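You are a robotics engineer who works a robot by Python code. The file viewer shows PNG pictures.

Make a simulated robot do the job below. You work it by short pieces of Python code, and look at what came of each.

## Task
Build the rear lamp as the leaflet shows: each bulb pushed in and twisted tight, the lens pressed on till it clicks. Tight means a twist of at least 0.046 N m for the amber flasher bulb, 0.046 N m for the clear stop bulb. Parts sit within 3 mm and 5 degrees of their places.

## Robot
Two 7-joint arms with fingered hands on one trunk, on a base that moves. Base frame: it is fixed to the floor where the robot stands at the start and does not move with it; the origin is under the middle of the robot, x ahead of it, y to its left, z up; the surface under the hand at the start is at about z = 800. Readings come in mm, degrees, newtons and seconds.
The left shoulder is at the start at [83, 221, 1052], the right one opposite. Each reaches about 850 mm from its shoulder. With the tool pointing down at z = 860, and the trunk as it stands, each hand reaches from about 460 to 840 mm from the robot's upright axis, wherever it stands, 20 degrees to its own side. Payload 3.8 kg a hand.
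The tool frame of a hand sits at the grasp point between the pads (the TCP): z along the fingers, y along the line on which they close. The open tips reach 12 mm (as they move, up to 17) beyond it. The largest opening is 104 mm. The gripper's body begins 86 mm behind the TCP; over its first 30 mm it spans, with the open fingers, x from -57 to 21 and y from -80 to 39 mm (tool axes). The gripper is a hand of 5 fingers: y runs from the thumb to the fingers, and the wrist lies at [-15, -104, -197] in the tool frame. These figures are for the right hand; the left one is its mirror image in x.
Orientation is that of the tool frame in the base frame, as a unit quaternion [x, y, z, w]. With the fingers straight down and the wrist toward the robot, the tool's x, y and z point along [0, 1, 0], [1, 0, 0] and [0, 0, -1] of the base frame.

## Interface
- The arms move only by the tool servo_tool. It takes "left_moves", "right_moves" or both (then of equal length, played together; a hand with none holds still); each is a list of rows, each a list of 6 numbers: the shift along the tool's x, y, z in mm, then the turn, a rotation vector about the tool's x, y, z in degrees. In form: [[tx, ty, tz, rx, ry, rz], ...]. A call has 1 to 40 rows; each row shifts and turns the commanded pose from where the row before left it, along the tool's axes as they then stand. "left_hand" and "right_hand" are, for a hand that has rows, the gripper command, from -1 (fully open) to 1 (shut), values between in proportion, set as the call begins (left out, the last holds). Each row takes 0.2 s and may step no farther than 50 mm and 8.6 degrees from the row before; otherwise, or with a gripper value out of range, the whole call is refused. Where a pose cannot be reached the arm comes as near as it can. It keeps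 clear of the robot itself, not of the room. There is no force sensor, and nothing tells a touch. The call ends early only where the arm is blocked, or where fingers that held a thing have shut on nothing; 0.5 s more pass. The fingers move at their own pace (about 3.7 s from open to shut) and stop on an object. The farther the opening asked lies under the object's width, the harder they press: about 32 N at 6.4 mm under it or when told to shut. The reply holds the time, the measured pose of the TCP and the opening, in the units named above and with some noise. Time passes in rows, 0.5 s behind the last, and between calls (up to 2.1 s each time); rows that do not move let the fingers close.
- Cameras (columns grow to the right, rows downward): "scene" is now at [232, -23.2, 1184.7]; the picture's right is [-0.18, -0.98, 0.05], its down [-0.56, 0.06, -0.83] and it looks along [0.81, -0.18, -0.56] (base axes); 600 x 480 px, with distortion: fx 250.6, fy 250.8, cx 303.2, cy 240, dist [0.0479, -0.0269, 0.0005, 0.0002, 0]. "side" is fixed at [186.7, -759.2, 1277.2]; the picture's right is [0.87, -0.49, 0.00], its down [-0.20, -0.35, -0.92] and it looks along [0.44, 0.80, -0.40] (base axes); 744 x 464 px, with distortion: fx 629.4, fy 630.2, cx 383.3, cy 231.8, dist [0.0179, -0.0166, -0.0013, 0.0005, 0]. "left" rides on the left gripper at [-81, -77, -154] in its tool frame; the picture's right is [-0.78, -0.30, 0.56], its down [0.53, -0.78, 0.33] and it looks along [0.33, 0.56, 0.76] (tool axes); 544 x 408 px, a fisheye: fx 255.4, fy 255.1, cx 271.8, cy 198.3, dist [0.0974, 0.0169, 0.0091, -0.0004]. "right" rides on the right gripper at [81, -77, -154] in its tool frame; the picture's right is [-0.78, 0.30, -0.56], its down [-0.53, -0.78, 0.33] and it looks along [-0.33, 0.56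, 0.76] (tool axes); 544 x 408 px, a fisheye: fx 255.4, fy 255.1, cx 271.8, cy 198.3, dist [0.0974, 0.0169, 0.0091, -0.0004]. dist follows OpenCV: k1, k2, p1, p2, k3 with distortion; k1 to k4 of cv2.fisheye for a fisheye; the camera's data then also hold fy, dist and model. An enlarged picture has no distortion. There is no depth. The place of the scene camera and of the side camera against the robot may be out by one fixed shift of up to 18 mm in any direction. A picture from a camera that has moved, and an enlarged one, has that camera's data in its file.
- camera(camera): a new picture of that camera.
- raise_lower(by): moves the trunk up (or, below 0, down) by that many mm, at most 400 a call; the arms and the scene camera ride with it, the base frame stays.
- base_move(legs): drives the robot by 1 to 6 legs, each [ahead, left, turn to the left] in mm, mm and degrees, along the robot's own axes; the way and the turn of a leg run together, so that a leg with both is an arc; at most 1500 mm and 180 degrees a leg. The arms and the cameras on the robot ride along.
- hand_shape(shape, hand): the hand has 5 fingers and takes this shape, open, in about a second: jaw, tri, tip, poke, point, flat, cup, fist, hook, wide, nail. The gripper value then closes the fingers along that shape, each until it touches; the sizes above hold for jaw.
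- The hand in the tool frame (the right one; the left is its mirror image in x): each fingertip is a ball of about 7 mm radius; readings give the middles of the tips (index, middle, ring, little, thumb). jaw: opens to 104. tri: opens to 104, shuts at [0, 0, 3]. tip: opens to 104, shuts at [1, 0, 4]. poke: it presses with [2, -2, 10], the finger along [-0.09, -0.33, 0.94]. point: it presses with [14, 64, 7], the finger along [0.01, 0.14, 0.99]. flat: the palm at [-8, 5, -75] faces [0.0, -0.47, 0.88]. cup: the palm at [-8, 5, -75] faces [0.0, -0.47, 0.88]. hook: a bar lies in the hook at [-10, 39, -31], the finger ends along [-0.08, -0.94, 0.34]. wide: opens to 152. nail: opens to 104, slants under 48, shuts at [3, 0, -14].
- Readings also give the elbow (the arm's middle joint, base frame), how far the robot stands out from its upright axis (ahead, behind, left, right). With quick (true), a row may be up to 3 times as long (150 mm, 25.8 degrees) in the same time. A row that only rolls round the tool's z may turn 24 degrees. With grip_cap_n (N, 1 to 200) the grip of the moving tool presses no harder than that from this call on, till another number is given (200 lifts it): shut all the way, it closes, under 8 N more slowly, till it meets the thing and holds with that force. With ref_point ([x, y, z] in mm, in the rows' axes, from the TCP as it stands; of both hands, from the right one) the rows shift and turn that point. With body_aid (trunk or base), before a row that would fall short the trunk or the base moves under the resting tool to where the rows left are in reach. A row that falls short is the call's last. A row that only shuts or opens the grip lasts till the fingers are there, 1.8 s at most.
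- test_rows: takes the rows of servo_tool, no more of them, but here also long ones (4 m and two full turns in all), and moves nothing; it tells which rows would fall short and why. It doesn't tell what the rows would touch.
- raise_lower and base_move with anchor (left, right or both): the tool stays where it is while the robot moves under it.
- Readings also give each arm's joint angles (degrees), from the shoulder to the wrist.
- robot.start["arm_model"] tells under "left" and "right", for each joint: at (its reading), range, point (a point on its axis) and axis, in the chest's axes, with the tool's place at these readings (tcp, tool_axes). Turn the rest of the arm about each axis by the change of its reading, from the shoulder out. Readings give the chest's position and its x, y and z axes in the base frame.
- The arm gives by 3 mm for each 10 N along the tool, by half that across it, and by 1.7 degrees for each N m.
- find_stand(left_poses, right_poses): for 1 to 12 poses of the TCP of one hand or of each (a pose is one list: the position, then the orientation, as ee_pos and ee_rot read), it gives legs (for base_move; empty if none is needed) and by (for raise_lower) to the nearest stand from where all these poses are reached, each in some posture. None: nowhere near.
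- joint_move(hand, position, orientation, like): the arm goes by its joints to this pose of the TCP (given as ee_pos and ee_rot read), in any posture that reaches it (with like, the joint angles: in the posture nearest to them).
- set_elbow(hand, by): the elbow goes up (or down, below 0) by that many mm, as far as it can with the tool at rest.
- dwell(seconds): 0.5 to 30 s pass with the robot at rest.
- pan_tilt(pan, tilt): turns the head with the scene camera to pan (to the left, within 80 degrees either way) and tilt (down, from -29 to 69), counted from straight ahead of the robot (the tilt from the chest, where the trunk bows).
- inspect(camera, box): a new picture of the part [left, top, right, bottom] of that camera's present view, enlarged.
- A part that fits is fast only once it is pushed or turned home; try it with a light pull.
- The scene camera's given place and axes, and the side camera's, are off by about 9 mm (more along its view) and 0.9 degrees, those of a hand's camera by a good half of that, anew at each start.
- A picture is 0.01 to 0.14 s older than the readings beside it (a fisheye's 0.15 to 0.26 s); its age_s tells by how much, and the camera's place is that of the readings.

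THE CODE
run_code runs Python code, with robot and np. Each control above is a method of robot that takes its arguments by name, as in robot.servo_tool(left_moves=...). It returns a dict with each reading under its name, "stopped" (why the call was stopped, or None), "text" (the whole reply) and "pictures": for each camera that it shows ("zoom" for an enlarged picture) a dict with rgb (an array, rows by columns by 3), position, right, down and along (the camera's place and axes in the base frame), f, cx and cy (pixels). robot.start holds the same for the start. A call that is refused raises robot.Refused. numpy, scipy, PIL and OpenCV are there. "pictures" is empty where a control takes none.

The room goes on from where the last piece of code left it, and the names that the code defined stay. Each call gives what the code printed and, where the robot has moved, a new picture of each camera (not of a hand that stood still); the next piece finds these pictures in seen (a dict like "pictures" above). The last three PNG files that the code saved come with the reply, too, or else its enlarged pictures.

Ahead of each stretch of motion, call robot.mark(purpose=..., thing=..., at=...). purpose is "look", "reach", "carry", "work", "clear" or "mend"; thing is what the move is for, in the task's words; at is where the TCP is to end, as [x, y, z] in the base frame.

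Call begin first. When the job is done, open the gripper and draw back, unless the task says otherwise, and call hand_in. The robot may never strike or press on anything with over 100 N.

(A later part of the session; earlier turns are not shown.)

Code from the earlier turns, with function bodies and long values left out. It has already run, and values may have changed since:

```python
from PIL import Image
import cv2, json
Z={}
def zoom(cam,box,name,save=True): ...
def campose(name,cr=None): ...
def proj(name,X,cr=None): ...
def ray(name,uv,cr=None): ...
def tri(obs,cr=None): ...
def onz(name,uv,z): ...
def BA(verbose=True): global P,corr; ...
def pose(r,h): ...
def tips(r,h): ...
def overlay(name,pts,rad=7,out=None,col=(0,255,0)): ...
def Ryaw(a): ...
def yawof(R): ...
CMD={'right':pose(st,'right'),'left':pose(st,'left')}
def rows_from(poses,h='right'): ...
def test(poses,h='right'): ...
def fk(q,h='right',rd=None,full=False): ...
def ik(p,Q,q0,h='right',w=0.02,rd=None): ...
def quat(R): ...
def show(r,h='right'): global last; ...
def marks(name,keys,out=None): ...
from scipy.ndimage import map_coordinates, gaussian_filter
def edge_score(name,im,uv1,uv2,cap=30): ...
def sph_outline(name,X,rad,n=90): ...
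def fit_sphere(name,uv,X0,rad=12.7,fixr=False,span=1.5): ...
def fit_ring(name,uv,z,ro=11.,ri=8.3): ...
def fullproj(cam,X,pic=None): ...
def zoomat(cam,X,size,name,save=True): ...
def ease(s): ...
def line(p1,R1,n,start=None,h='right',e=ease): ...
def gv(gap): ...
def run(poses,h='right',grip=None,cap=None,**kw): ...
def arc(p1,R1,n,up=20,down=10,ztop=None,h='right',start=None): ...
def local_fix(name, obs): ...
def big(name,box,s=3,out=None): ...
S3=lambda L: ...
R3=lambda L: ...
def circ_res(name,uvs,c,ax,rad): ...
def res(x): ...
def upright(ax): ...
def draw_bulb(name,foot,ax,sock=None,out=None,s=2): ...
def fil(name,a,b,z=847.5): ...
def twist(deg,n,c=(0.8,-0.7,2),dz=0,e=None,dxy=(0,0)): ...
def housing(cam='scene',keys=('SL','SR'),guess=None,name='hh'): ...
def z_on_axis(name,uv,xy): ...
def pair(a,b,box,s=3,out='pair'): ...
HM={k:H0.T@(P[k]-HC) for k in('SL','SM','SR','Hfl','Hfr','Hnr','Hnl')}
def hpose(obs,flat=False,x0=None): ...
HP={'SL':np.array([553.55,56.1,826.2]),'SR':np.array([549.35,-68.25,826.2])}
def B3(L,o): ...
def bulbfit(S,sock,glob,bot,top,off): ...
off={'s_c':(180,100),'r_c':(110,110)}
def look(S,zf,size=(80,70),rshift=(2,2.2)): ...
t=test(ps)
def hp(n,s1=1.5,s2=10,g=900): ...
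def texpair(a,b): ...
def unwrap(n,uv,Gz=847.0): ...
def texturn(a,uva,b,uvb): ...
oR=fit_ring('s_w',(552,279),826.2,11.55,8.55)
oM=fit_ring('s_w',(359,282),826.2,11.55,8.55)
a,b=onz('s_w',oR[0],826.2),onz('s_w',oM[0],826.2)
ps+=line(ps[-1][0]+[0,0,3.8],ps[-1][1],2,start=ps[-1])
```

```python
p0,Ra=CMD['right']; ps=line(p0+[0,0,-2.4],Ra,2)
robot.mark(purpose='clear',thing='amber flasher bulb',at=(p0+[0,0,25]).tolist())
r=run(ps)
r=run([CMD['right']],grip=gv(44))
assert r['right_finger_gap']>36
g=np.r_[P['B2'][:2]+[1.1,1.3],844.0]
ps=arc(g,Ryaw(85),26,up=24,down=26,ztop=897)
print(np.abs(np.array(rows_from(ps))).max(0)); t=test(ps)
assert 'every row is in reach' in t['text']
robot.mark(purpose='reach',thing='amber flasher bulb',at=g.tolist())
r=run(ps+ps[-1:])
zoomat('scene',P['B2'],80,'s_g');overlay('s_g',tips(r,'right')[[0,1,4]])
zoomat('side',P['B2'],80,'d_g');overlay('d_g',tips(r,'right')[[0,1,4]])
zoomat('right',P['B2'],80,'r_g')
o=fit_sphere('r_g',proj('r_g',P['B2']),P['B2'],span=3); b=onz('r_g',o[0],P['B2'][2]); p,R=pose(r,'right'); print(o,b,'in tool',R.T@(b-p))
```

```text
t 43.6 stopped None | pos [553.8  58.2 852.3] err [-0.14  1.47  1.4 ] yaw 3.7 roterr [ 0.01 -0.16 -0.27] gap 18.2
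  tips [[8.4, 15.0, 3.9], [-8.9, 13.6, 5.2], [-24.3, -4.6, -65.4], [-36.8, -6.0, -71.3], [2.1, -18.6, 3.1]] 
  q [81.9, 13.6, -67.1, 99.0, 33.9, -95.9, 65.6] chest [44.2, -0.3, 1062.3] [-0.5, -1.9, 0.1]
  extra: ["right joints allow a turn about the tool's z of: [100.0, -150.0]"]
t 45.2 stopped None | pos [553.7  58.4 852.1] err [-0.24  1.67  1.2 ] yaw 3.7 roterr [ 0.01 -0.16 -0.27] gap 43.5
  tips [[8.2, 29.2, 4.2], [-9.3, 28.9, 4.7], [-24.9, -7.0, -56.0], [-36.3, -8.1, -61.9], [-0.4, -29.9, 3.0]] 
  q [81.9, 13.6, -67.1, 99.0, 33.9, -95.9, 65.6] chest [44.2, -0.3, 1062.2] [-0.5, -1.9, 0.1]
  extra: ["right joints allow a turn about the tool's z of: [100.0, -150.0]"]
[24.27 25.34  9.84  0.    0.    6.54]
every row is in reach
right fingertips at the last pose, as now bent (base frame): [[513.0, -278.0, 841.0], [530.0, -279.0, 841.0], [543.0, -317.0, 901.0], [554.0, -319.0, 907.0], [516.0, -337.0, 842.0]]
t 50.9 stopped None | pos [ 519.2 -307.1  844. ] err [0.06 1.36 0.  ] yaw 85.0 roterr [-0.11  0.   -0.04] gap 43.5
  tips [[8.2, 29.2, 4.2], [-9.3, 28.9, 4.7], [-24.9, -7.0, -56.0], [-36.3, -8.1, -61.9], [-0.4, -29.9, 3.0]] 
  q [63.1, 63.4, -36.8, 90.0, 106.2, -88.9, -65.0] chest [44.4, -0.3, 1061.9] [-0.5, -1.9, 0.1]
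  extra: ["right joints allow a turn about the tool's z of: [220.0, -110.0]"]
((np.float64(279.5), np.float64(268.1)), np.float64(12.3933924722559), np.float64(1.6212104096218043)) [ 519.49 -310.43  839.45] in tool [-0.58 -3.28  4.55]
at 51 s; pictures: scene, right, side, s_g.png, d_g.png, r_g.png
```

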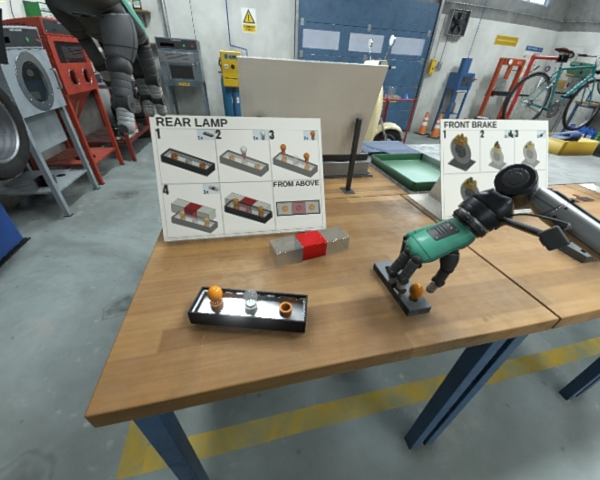

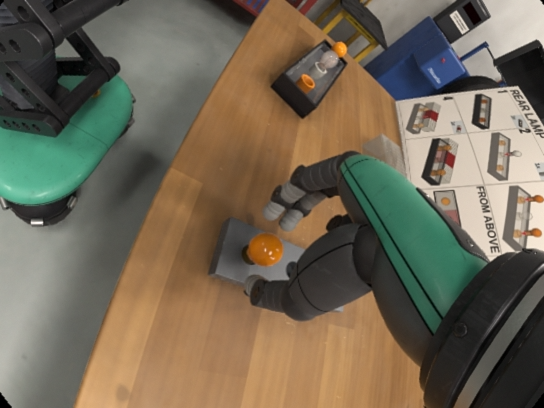

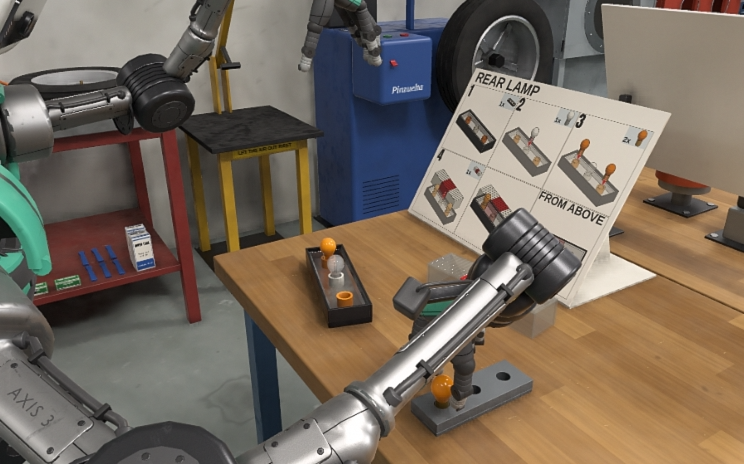

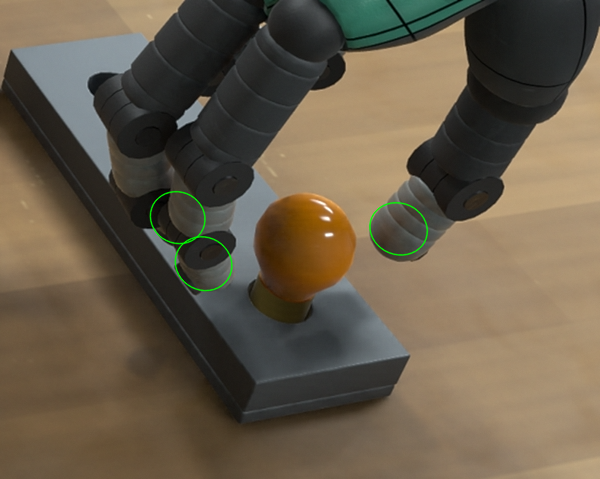

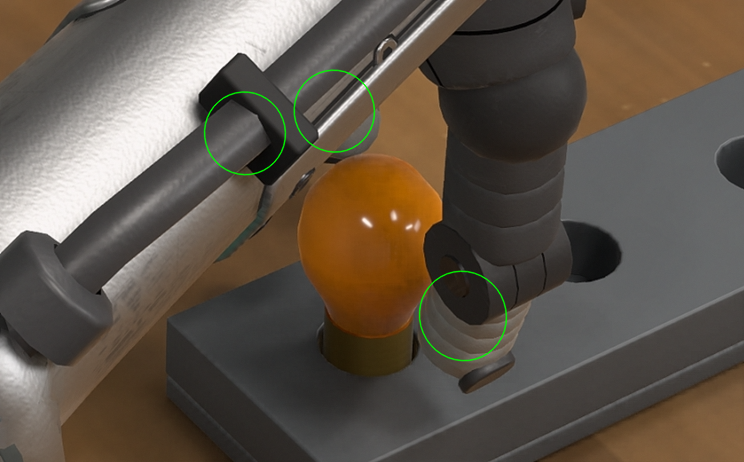

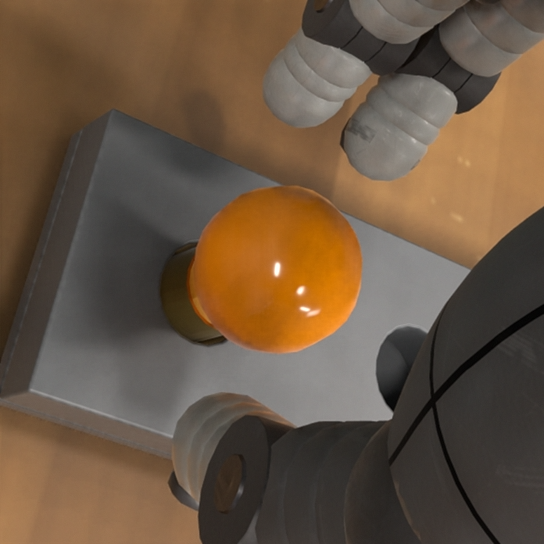

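```python
g=CMD['right'][0]+[0.2,-0.7,0.4]
r=run([(g,Ryaw(85))]*2,grip=1,cap=10)
c=np.array([537,-1,828.])
zoomat('scene',c,200,'s_w'); zoomat('side',c,150,'d_w'); zoomat('left',c,240,'l_w')
```

```text
t 53.0 stopped None | pos [ 520.9 -309.5  845.3] err [ 1.56 -0.34  0.9 ] yaw 85.0 roterr [ 0.    0.   -0.04] gap 15.8
  tips [[9.1, 13.8, 4.9], [-8.5, 13.2, 3.2], [-24.6, -6.7, -61.7], [-36.0, -8.5, -67.2], [-0.9, -19.6, 2.5]] 
  q [63.2, 63.4, -36.7, 89.9, 106.2, -89.0, -65.1] chest [44.2, -0.2, 1061.9] [-0.5, -1.9, 0.1]
  extra: ["right joints allow a turn about the tool's z of: [220.0, -110.0]"]
at 53 s; pictures: scene, right, side, s_w.png, d_w.png, l_w.png
```

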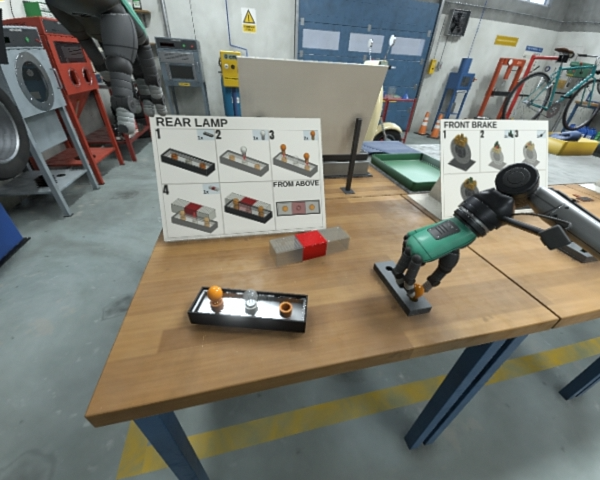

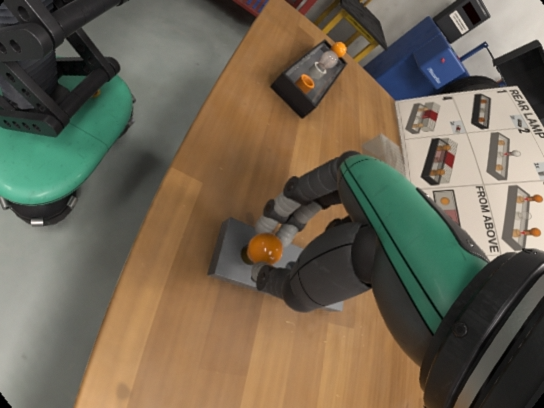

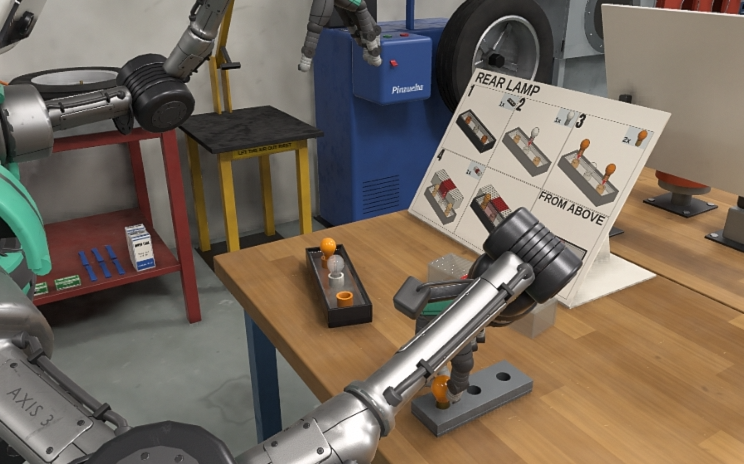

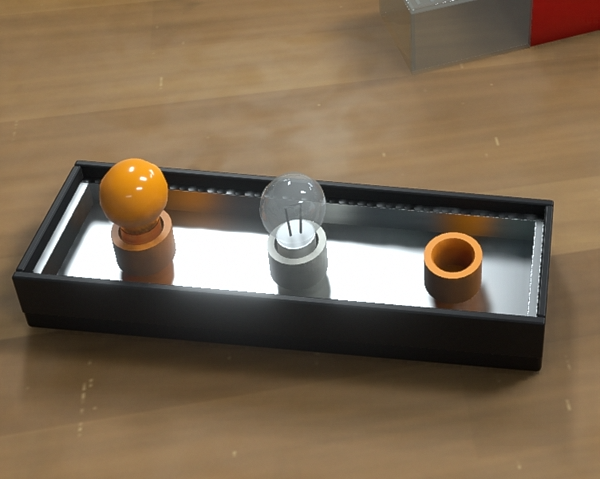

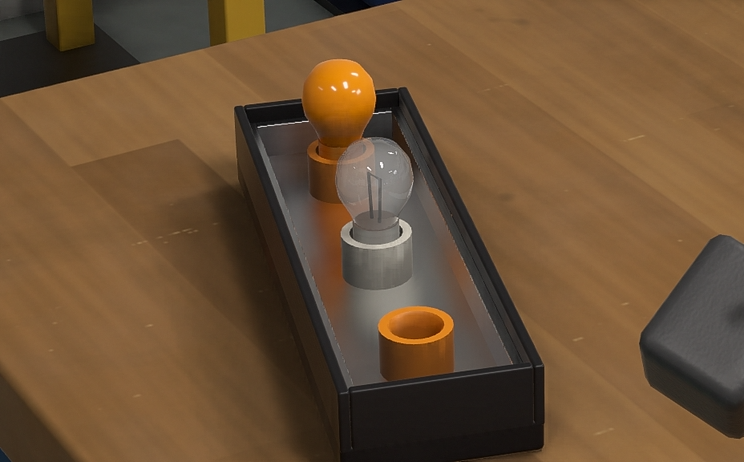

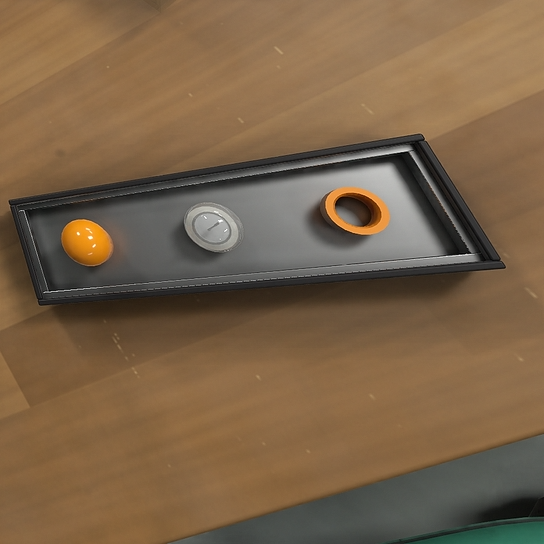

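```python
ob={'s_w':{'SR':(454,254),'Hfl':(76,160),'Hfr':(554,201),'Hnr':(546,320),'Hnl':(12,273)},'d_w':{'SR':(416,325),'Hfr':(544,364),'Hfl':(406,88),'Hnl':(234,106),'Hnr':(338,393)},'l_w':{'SR':(357,211),'Hfl':(9,199),'Hfr':(421,133),'Hnr':(506,267),'Hnl':(39,305)}}
for n in ob: ob[n]['SR']=fit_ring(n,ob[n]['SR'],826.2,11.55,8.5)[0]; print(n,onz(n,ob[n]['SR'],826.2))
t_,R_=hpose(ob,flat=True); HP={k:t_+R_@HM[k] for k in('SL','SM','SR')}; print(HP)
for k,o in(('SL',{'s_w':(133,190),'d_w':(339,95),'l_w':(86,242)}),('SM',{'s_w':(293,205),'d_w':(374,176)})):
    print(k,tri({n:fit_sphere(n,uv,HP[k]+[0,0,20],12.5,True)[0] for n,uv in o.items()})-HP[k])
hov=np.r_[HP['SR'][:2]+[-0.3,1.3],873]
ps=arc(hov,Ryaw(100),18,up=18,down=4,ztop=897)
print(np.abs(np.array(rows_from(ps))).max(0)); 
t=test(ps+[(hov-[0,0,25],Ryaw(a)) for a in range(100,-21,-15)])
assert 'every row is in reach' in t['text']
robot.mark(purpose='carry',thing='amber flasher bulb',at=[float(hov[0]),float(hov[1]),849])
r=run(ps+ps[-1:])
c=CMD['right'][0]-[0,0,25]
zoomat('scene',c,80,'s_c',False); zoomat('side',c,90,'d_c'); zoomat('right',c,70,'r_c',False)
big('s_c',(180,100,420,380)); big('r_c',(110,110,490,400))
```

```text
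s_w [522.75 -60.25 826.2 ]
d_w [523.03 -60.19 826.2 ]
l_w [522.86 -60.06 826.2 ]
housing [538.48   0.11 826.21   0.     0.   -14.52] res [-0.47 -0.35  0.42  0.12 -0.41 -1.   -1.69  0.58  1.05  1.36 -0.6  -0.28 -0.86  1.65 -1.95 -1.25  1.6  -0.49  2.11 -2.02  0.01 -0.07  0.07  0.89  1.73  0.36
  0.13 -1.32  0.6  -2.54]
{'SL': array([554.07,  60.35, 826.13]), 'SM': array([538.48,   0.11, 826.21]), 'SR': array([522.88, -60.08, 826.28])}
SL [-0.19  0.   20.54]
SM [ 0.05 -0.06 20.19]
[ 2.92 29.23 11.02  0.    0.    1.75]
every row is in reach
right fingertips at the last pose, as now bent (base frame): [[538.0, -54.0, 844.0], [532.0, -71.0, 846.0], [507.0, -79.0, 911.0], [502.0, -89.0, 916.0], [504.0, -52.0, 846.0]]
t 56.9 stopped None | pos [522.9 -57.7 871.9] err [ 0.32  1.08 -1.1 ] yaw 99.9 roterr [ 0.13 -0.22 -0.13] gap 15.7
  tips [[9.3, 13.7, 4.0], [-8.4, 12.9, 3.1], [-24.9, -3.4, -65.4], [-36.8, -6.3, -69.7], [0.5, -18.3, 2.3]] 
  q [77.8, 32.6, -50.0, 91.3, 95.2, -89.3, -48.3] chest [44.1, 0.2, 1062.8] [-0.5, -1.9, 0.1]
  extra: ["right joints allow a turn about the tool's z of: [210.0, -120.0]"]
at 57 s; pictures: scene, right, side, d_c.png, s_c_big.png, r_c_big.png
```

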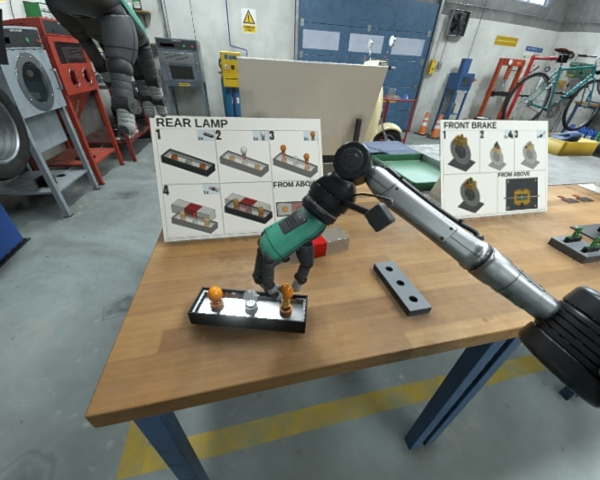

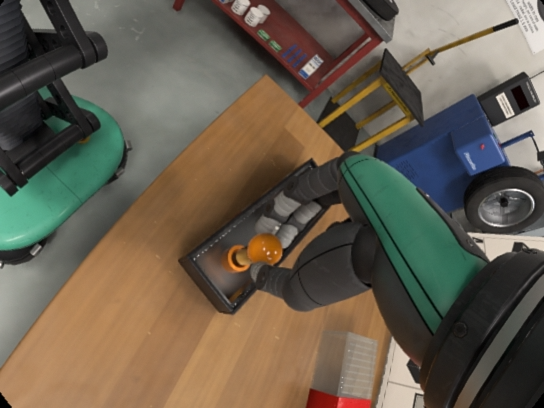

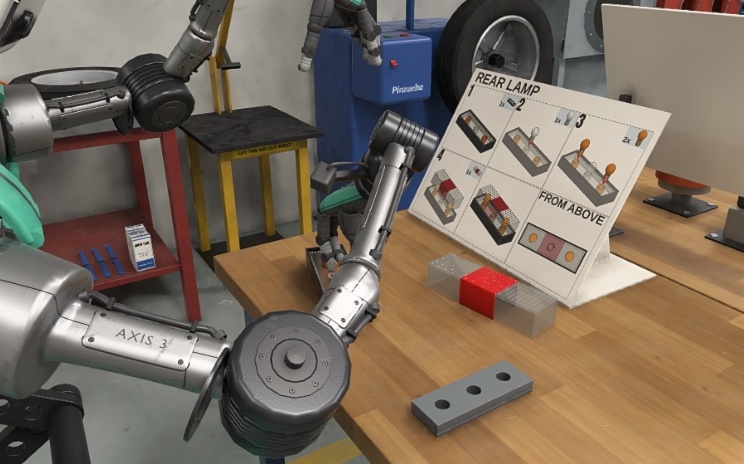

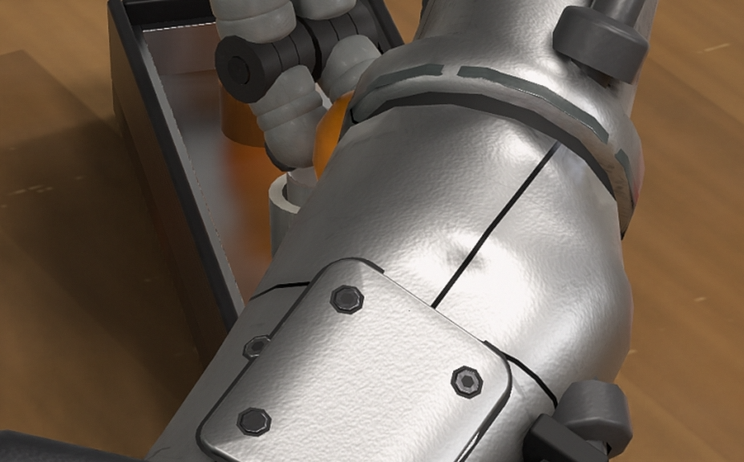

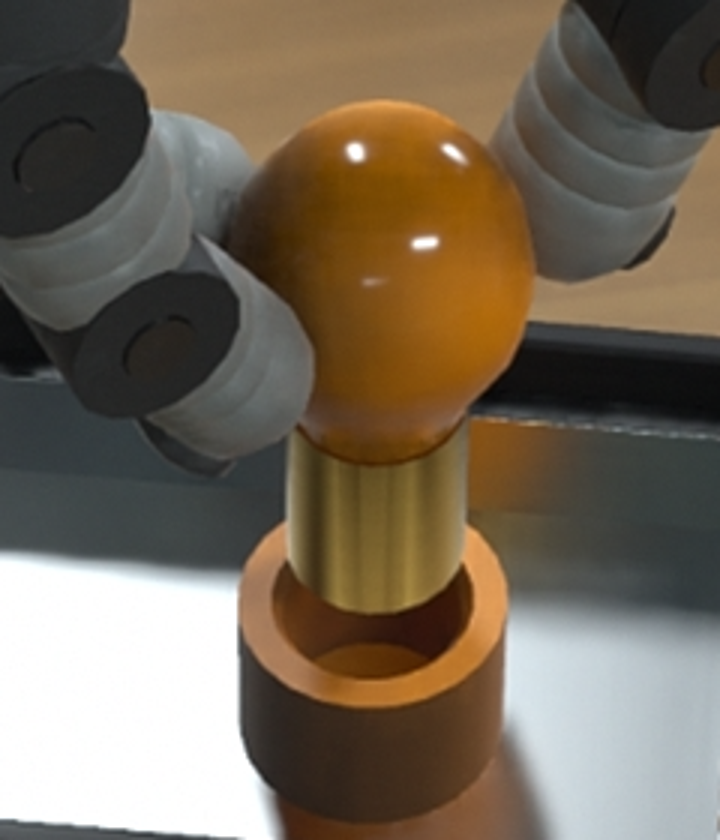

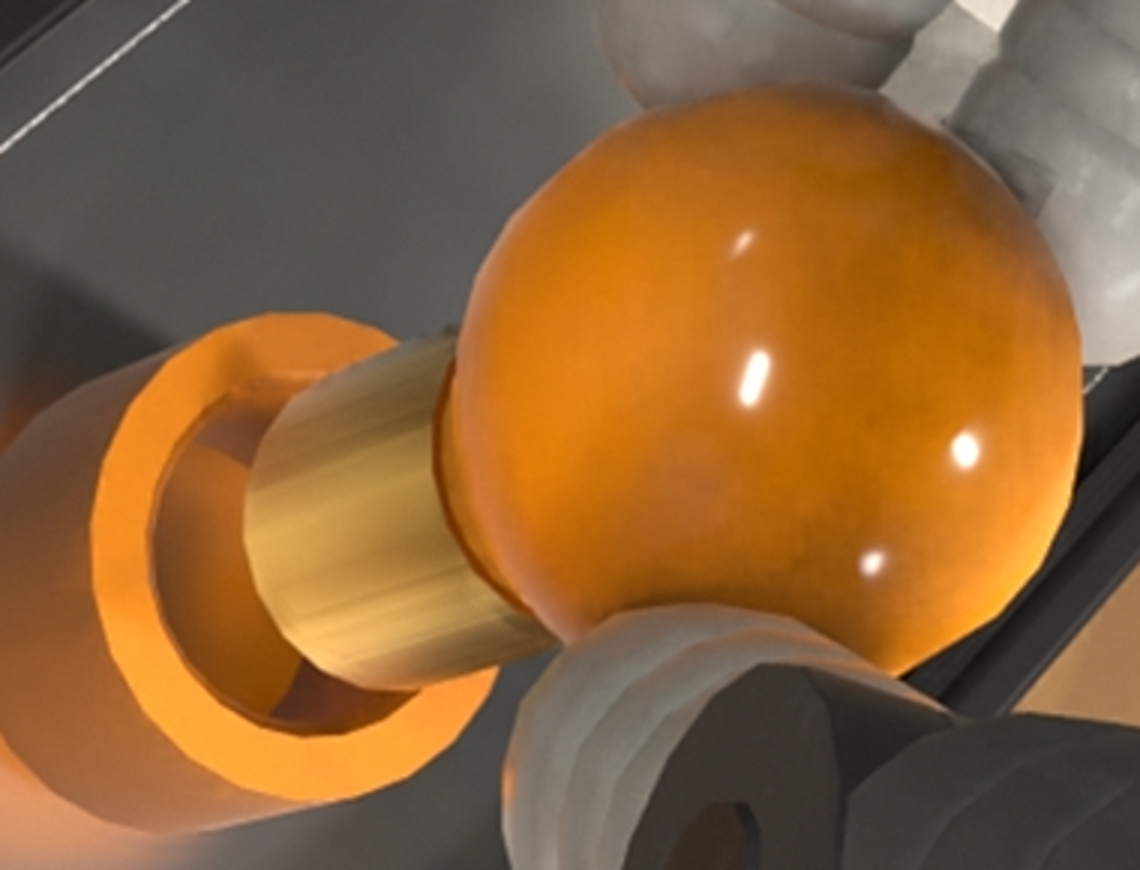

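```python
G,ax,foot=bulbfit(HP['SR'],
 {'s_c':[(280,527),(250,560),(238,605),(252,655),(295,692),(350,707),(415,702),(470,675),(502,632),(506,590),(488,545)],'r_c':[(385,333),(325,313),(260,316),(195,342),(135,400),(100,470),(91,530),(100,610),(140,700),(205,770),(290,801),(370,792),(440,752),(485,698)]},
 {'s_c':(383,255),'r_c':(772,392)},
 {'s_c':[(293,572),(320,598),(355,612),(390,613),(430,599),(458,572)],'r_c':[(335,374),(288,403),(258,455),(244,515),(254,585),(285,638),(335,677),(390,691)]},
 {'s_c':[(303,435),(330,457),(375,465),(420,457),(452,437)],'r_c':[(452,362),(436,410),(433,460),(445,520),(478,572),(520,610)]},off)
d=HP['SR']-foot
if np.abs(d[:2]).max()<2.5 and np.degrees(np.abs(ax[:2]).max())<2.5:
    p0,Ra=CMD['right']; p1=p0+d
    r=run([(p0+d*[.6,.6,.2],Ra),(p0+d*[1,1,.65],Ra),(p1,Ra),(p1,Ra)])
    look(HP['SR'],826.2,rshift=(.5,0))
```

```text
s_c socket [-0.37 -0.17] 0.11344932987931067
s_c shift [0.83 1.05]
((np.float64(306.3), np.float64(188.9)), 12.5, np.float64(1.3403317109724782))
r_c socket [1.76 1.46] 0.13933962843855774
r_c shift [14.26 -0.9 ]
((np.float64(366.5), np.float64(242.6)), 12.5, np.float64(1.348900768308288))
[522.48 -60.1  867.31  -0.01  -0.    33.85  15.47] lean [-0.8  -0.24] 0.48378491952579417 foot-socket [0.07 0.11 7.18] G-tcp [-0.42 -2.4  -4.59]
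t 58.0 stopped None | pos [522.8 -58.  865. ] err [ 0.29  0.89 -0.82] yaw 99.9 roterr [ 0.13 -0.22 -0.13] gap 15.7
  tips [[9.3, 13.7, 4.0], [-8.4, 12.9, 3.1], [-24.9, -3.4, -65.4], [-36.8, -6.3, -69.7], [0.5, -18.3, 2.3]] 
  q [77.0, 32.7, -50.2, 91.6, 94.8, -88.8, -48.7] chest [44.2, 0.2, 1062.8] [-0.5, -1.9, 0.1]
  extra: ["right joints allow a turn about the tool's z of: [210.0, -120.0]"]
s_c socket off [-0.3  -0.13  0.  ] (np.float64(11.523798650796815), np.float64(8.666460966986154))
s_c shift [0.67 0.87]
r_c socket off [0.22 0.65 0.  ] (np.float64(11.481757252745563), np.float64(8.65248620481615))
r_c shift [ 3.4  -2.79]
at 58 s; pictures: scene, right, side, s_c.png, r_c.png
```

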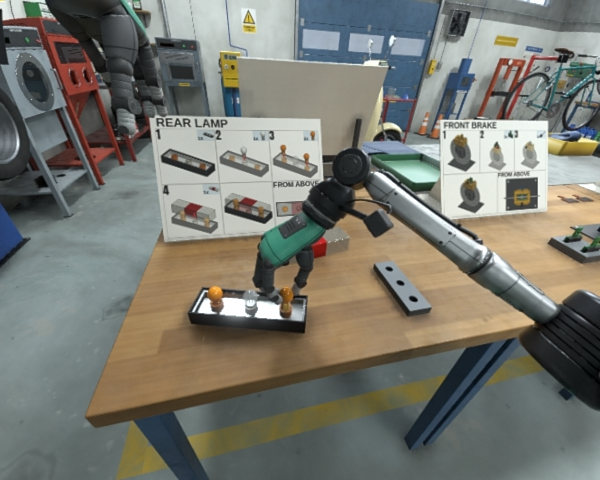

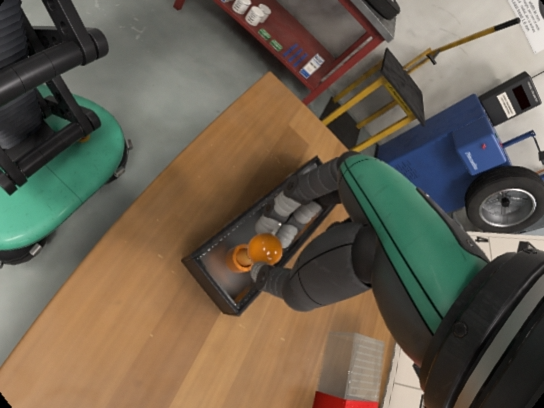

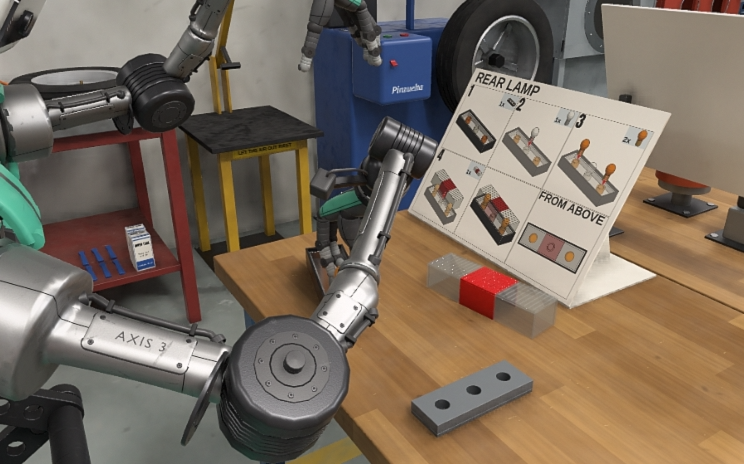

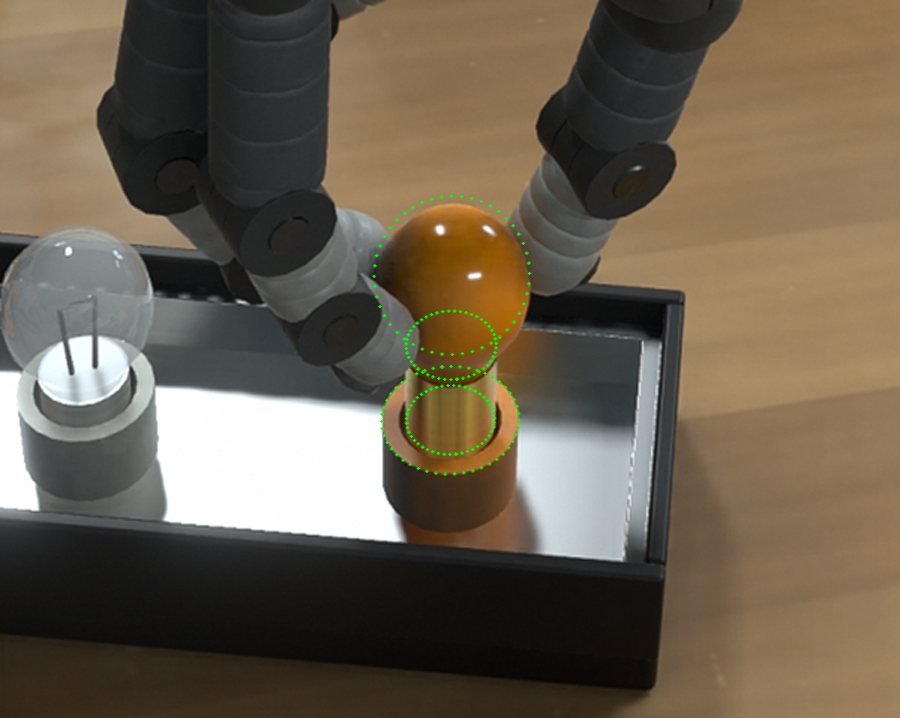

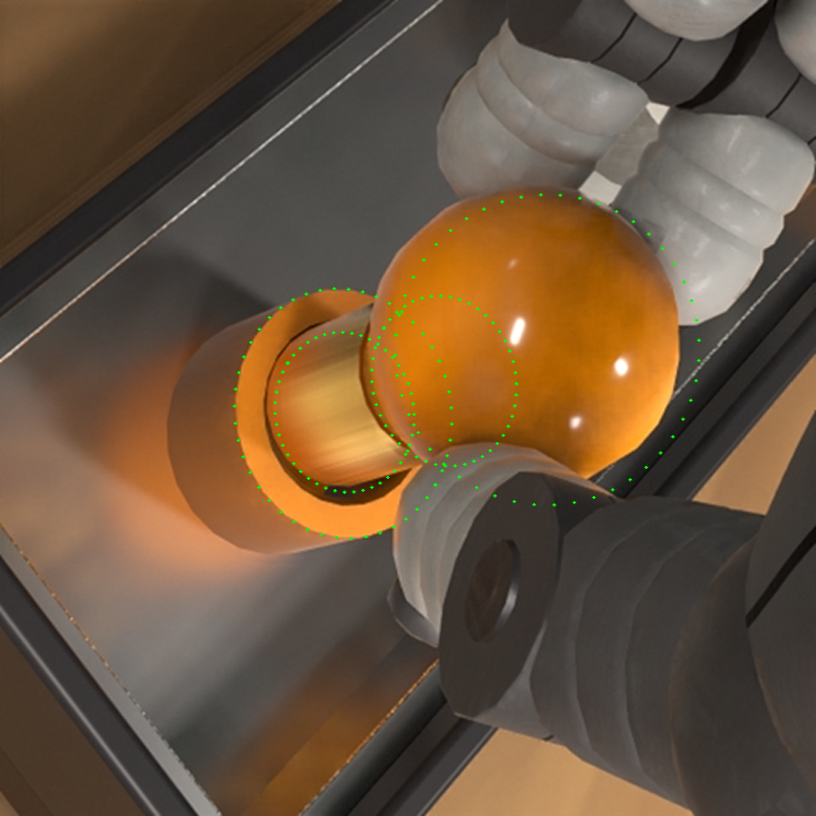

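```python
p0,Ra=CMD['right']; p1=np.r_[p0[:2]+[0.8,0],847.7]
robot.mark(purpose='work',thing='amber flasher bulb',at=p1.tolist())
ps=[(np.r_[p1[:2],p[2]],R) for p,R in line(p1,Ra,6)]; r=run(ps)
look(HP['SR'],812,rshift=(0.5,1))
```

```text
t 59.4 stopped None | pos [523.4 -57.3 851.9] err [0.09 1.59 4.2 ] yaw 100.0 roterr [ 0.38 -0.43 -0.02] gap 16.4
  tips [[9.3, 13.7, 4.0], [-9.0, 11.9, 2.9], [-24.9, -3.4, -65.4], [-36.8, -6.3, -69.7], [0.5, -18.3, 2.3]] 
  q [75.6, 32.9, -50.5, 91.5, 93.9, -87.6, -49.8] chest [43.4, -0.5, 1062.1] [-0.5, -1.9, 0.1]
  extra: ["right joints allow a turn about the tool's z of: [210.0, -120.0]"]
s_c socket off [-0.8  -0.45  0.  ] (np.float64(11.506003301994548), np.float64(8.639489731199648))
s_c shift [2.14 2.22]
r_c socket off [-0.06  0.33  0.  ] (np.float64(11.500578302737226), np.float64(8.63664308705899))
r_c shift [ 0.82 -2.13]
at 59 s; pictures: scene, right, side, s_c.png, r_c.png
```

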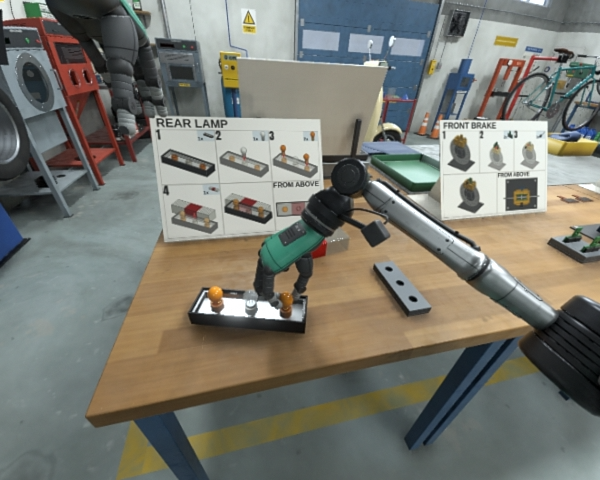

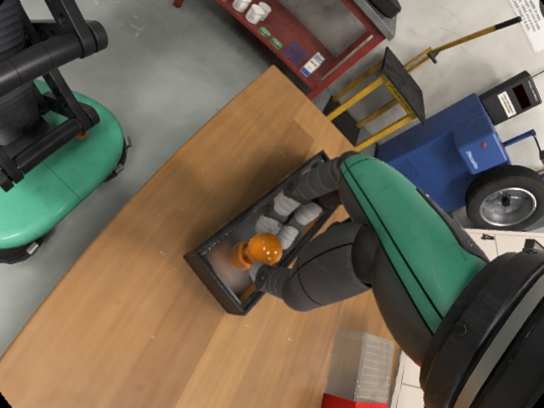

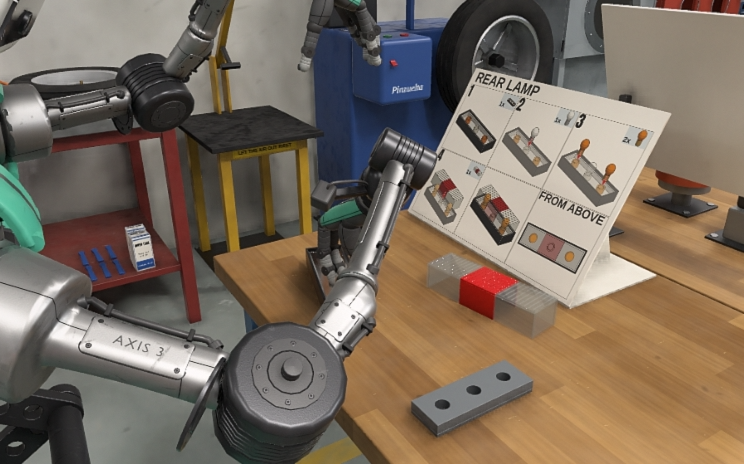

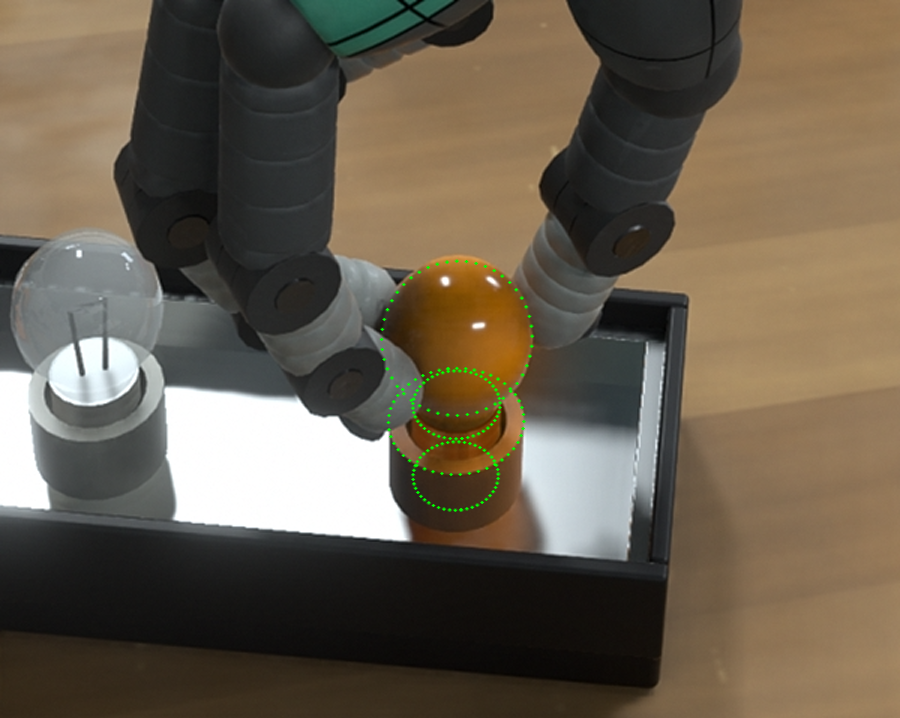

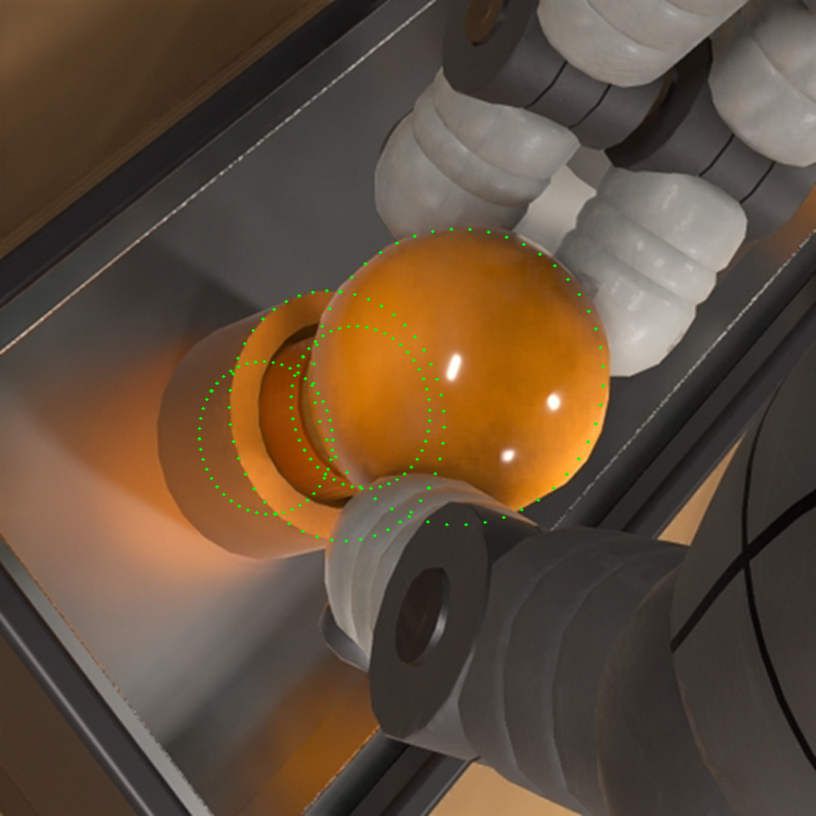

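```python
zoom('right',[235,218,295,278],'tex0',False)
ps=twist(110,15,c=(0.6,-1.5,4)); t=test(ps); assert 'every row is in reach' in t['text']
r=run(ps+ps[-1:])
zoom('right',[235,218,295,278],'tex1',False)
zoomat('scene',HP['SM'],200,'s_w'); zoomat('side',HP['SR']+[0,0,15],110,'d_c'); texpair('tex0','tex1'); marks('s_w',[])
```

```text
every row is in reach
right fingertips at the last pose, as now bent (base frame): [[539.0, -54.0, 845.0], [534.0, -71.0, 846.0], [516.0, -84.0, 915.0], [512.0, -96.0, 919.0], [505.0, -57.0, 846.0]]
t 63.0 stopped None | pos [523.6 -59.9 851.1] err [-0.75  1.42  3.4 ] yaw -10.0 roterr [ 0.37 -0.44  0.02] gap 15.3
  tips [[8.7, 12.4, 4.2], [-9.0, 14.3, 4.2], [-24.9, -3.4, -65.4], [-36.8, -6.3, -69.7], [-4.6, -17.2, 2.6]] 
  q [73.2, 30.6, -59.1, 117.9, 32.0, -105.6, 72.5] chest [43.5, -0.3, 1062.3] [-0.5, -1.9, 0.1]
  extra: ["right joints allow a turn about the tool's z of: [100.0, -230.0]"]
at 63 s; pictures: scene, right, side, d_c.png, tex.png, s_w.png
```

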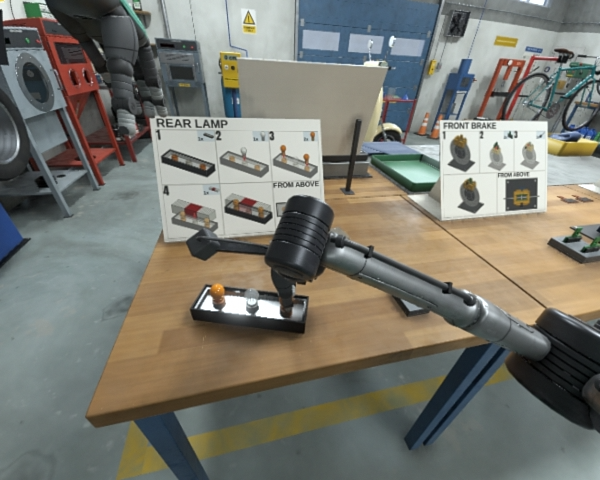

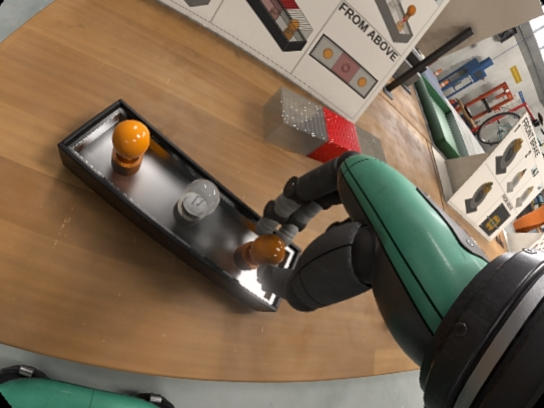

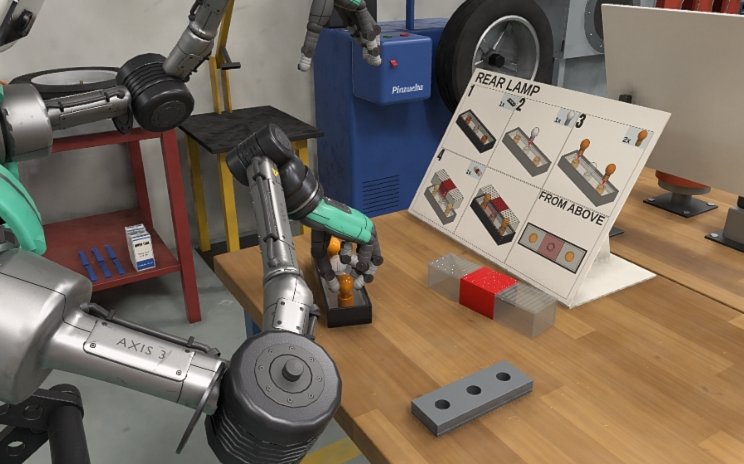

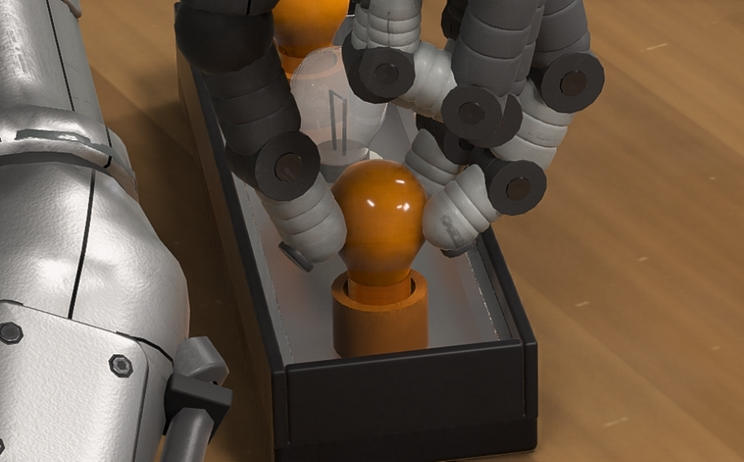

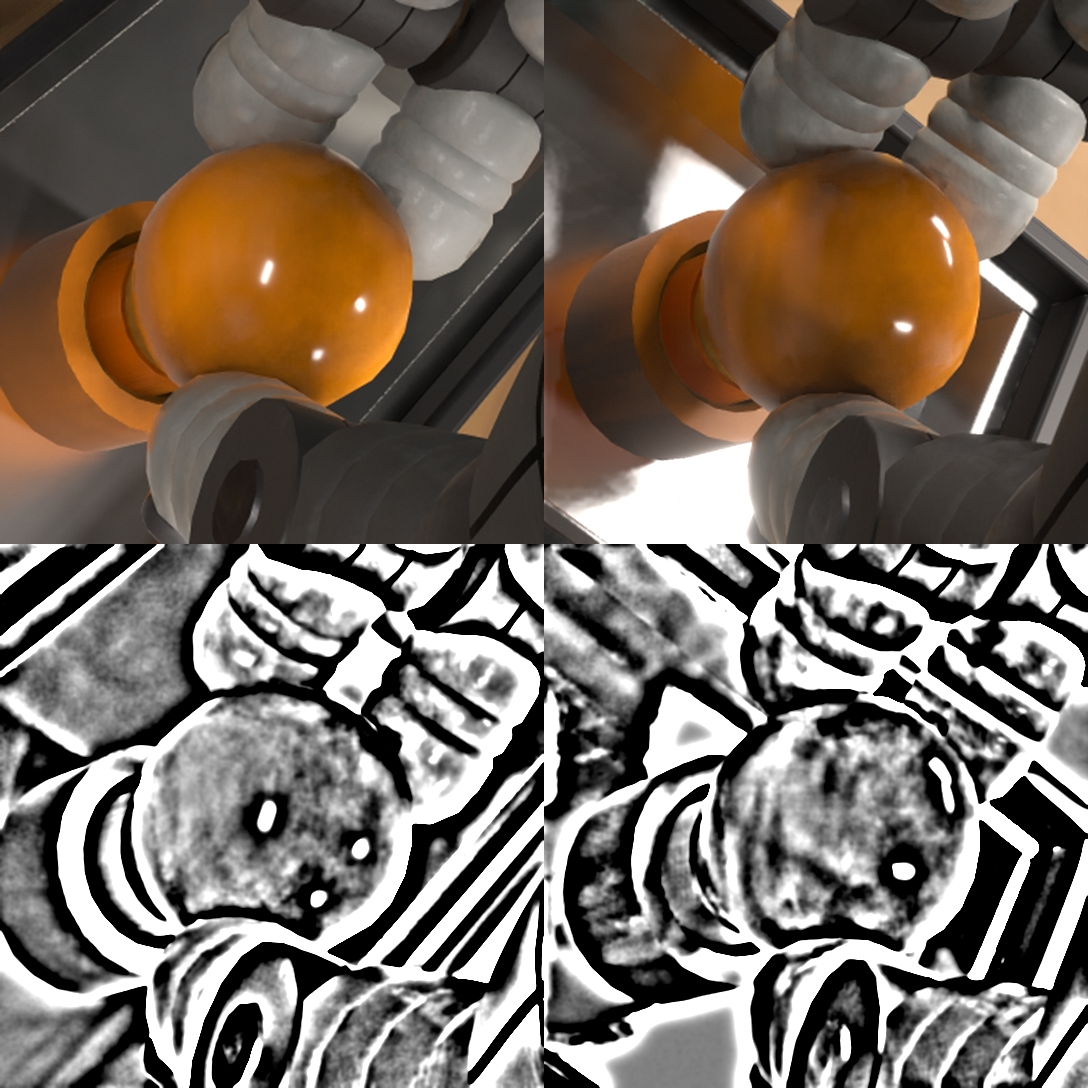

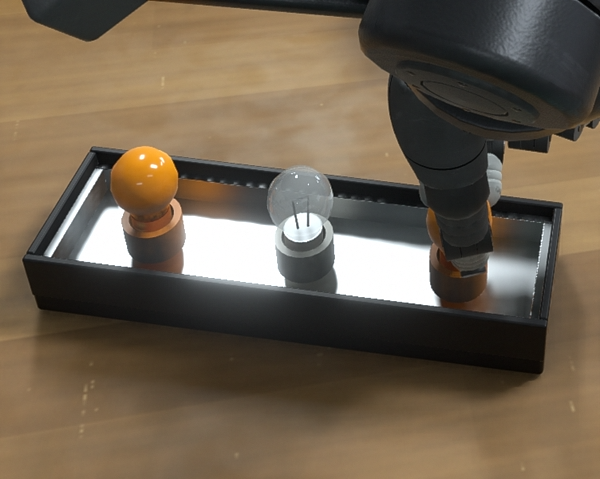

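```python
Z['d_prev']=Z['d_c']
ps=twist(-15,3,c=(0.6,-1.5,4)); ps+=line(ps[-1][0]+[0,0,6],ps[-1][1],3,start=ps[-1])
r=run(ps+ps[-1:])
zoomat('scene',HP['SM'],200,'s_w'); zoomat('side',HP['SR']+[0,0,15],110,'d_c',False)
pair('d_prev','d_c',(270,130,560,460),2)
```

```text
t 64.6 stopped None | pos [524.  -59.6 853.6] err [-0.53  1.34 -0.1 ] yaw 5.3 roterr [-0.09  0.24  0.27] gap 15.3
  tips [[9.0, 13.3, 3.2], [-9.0, 11.9, 3.7], [-24.9, -3.4, -65.4], [-36.8, -6.3, -69.7], [0.4, -19.7, 3.5]] 
  q [72.6, 34.8, -57.0, 119.2, 38.1, -96.2, 58.9] chest [45.0, -1.1, 1062.3] [-0.5, -1.9, 0.1]
  extra: ["right joints allow a turn about the tool's z of: [130.0, -220.0]"]
at 65 s; pictures: scene, right, side, s_w.png, pair.png
```

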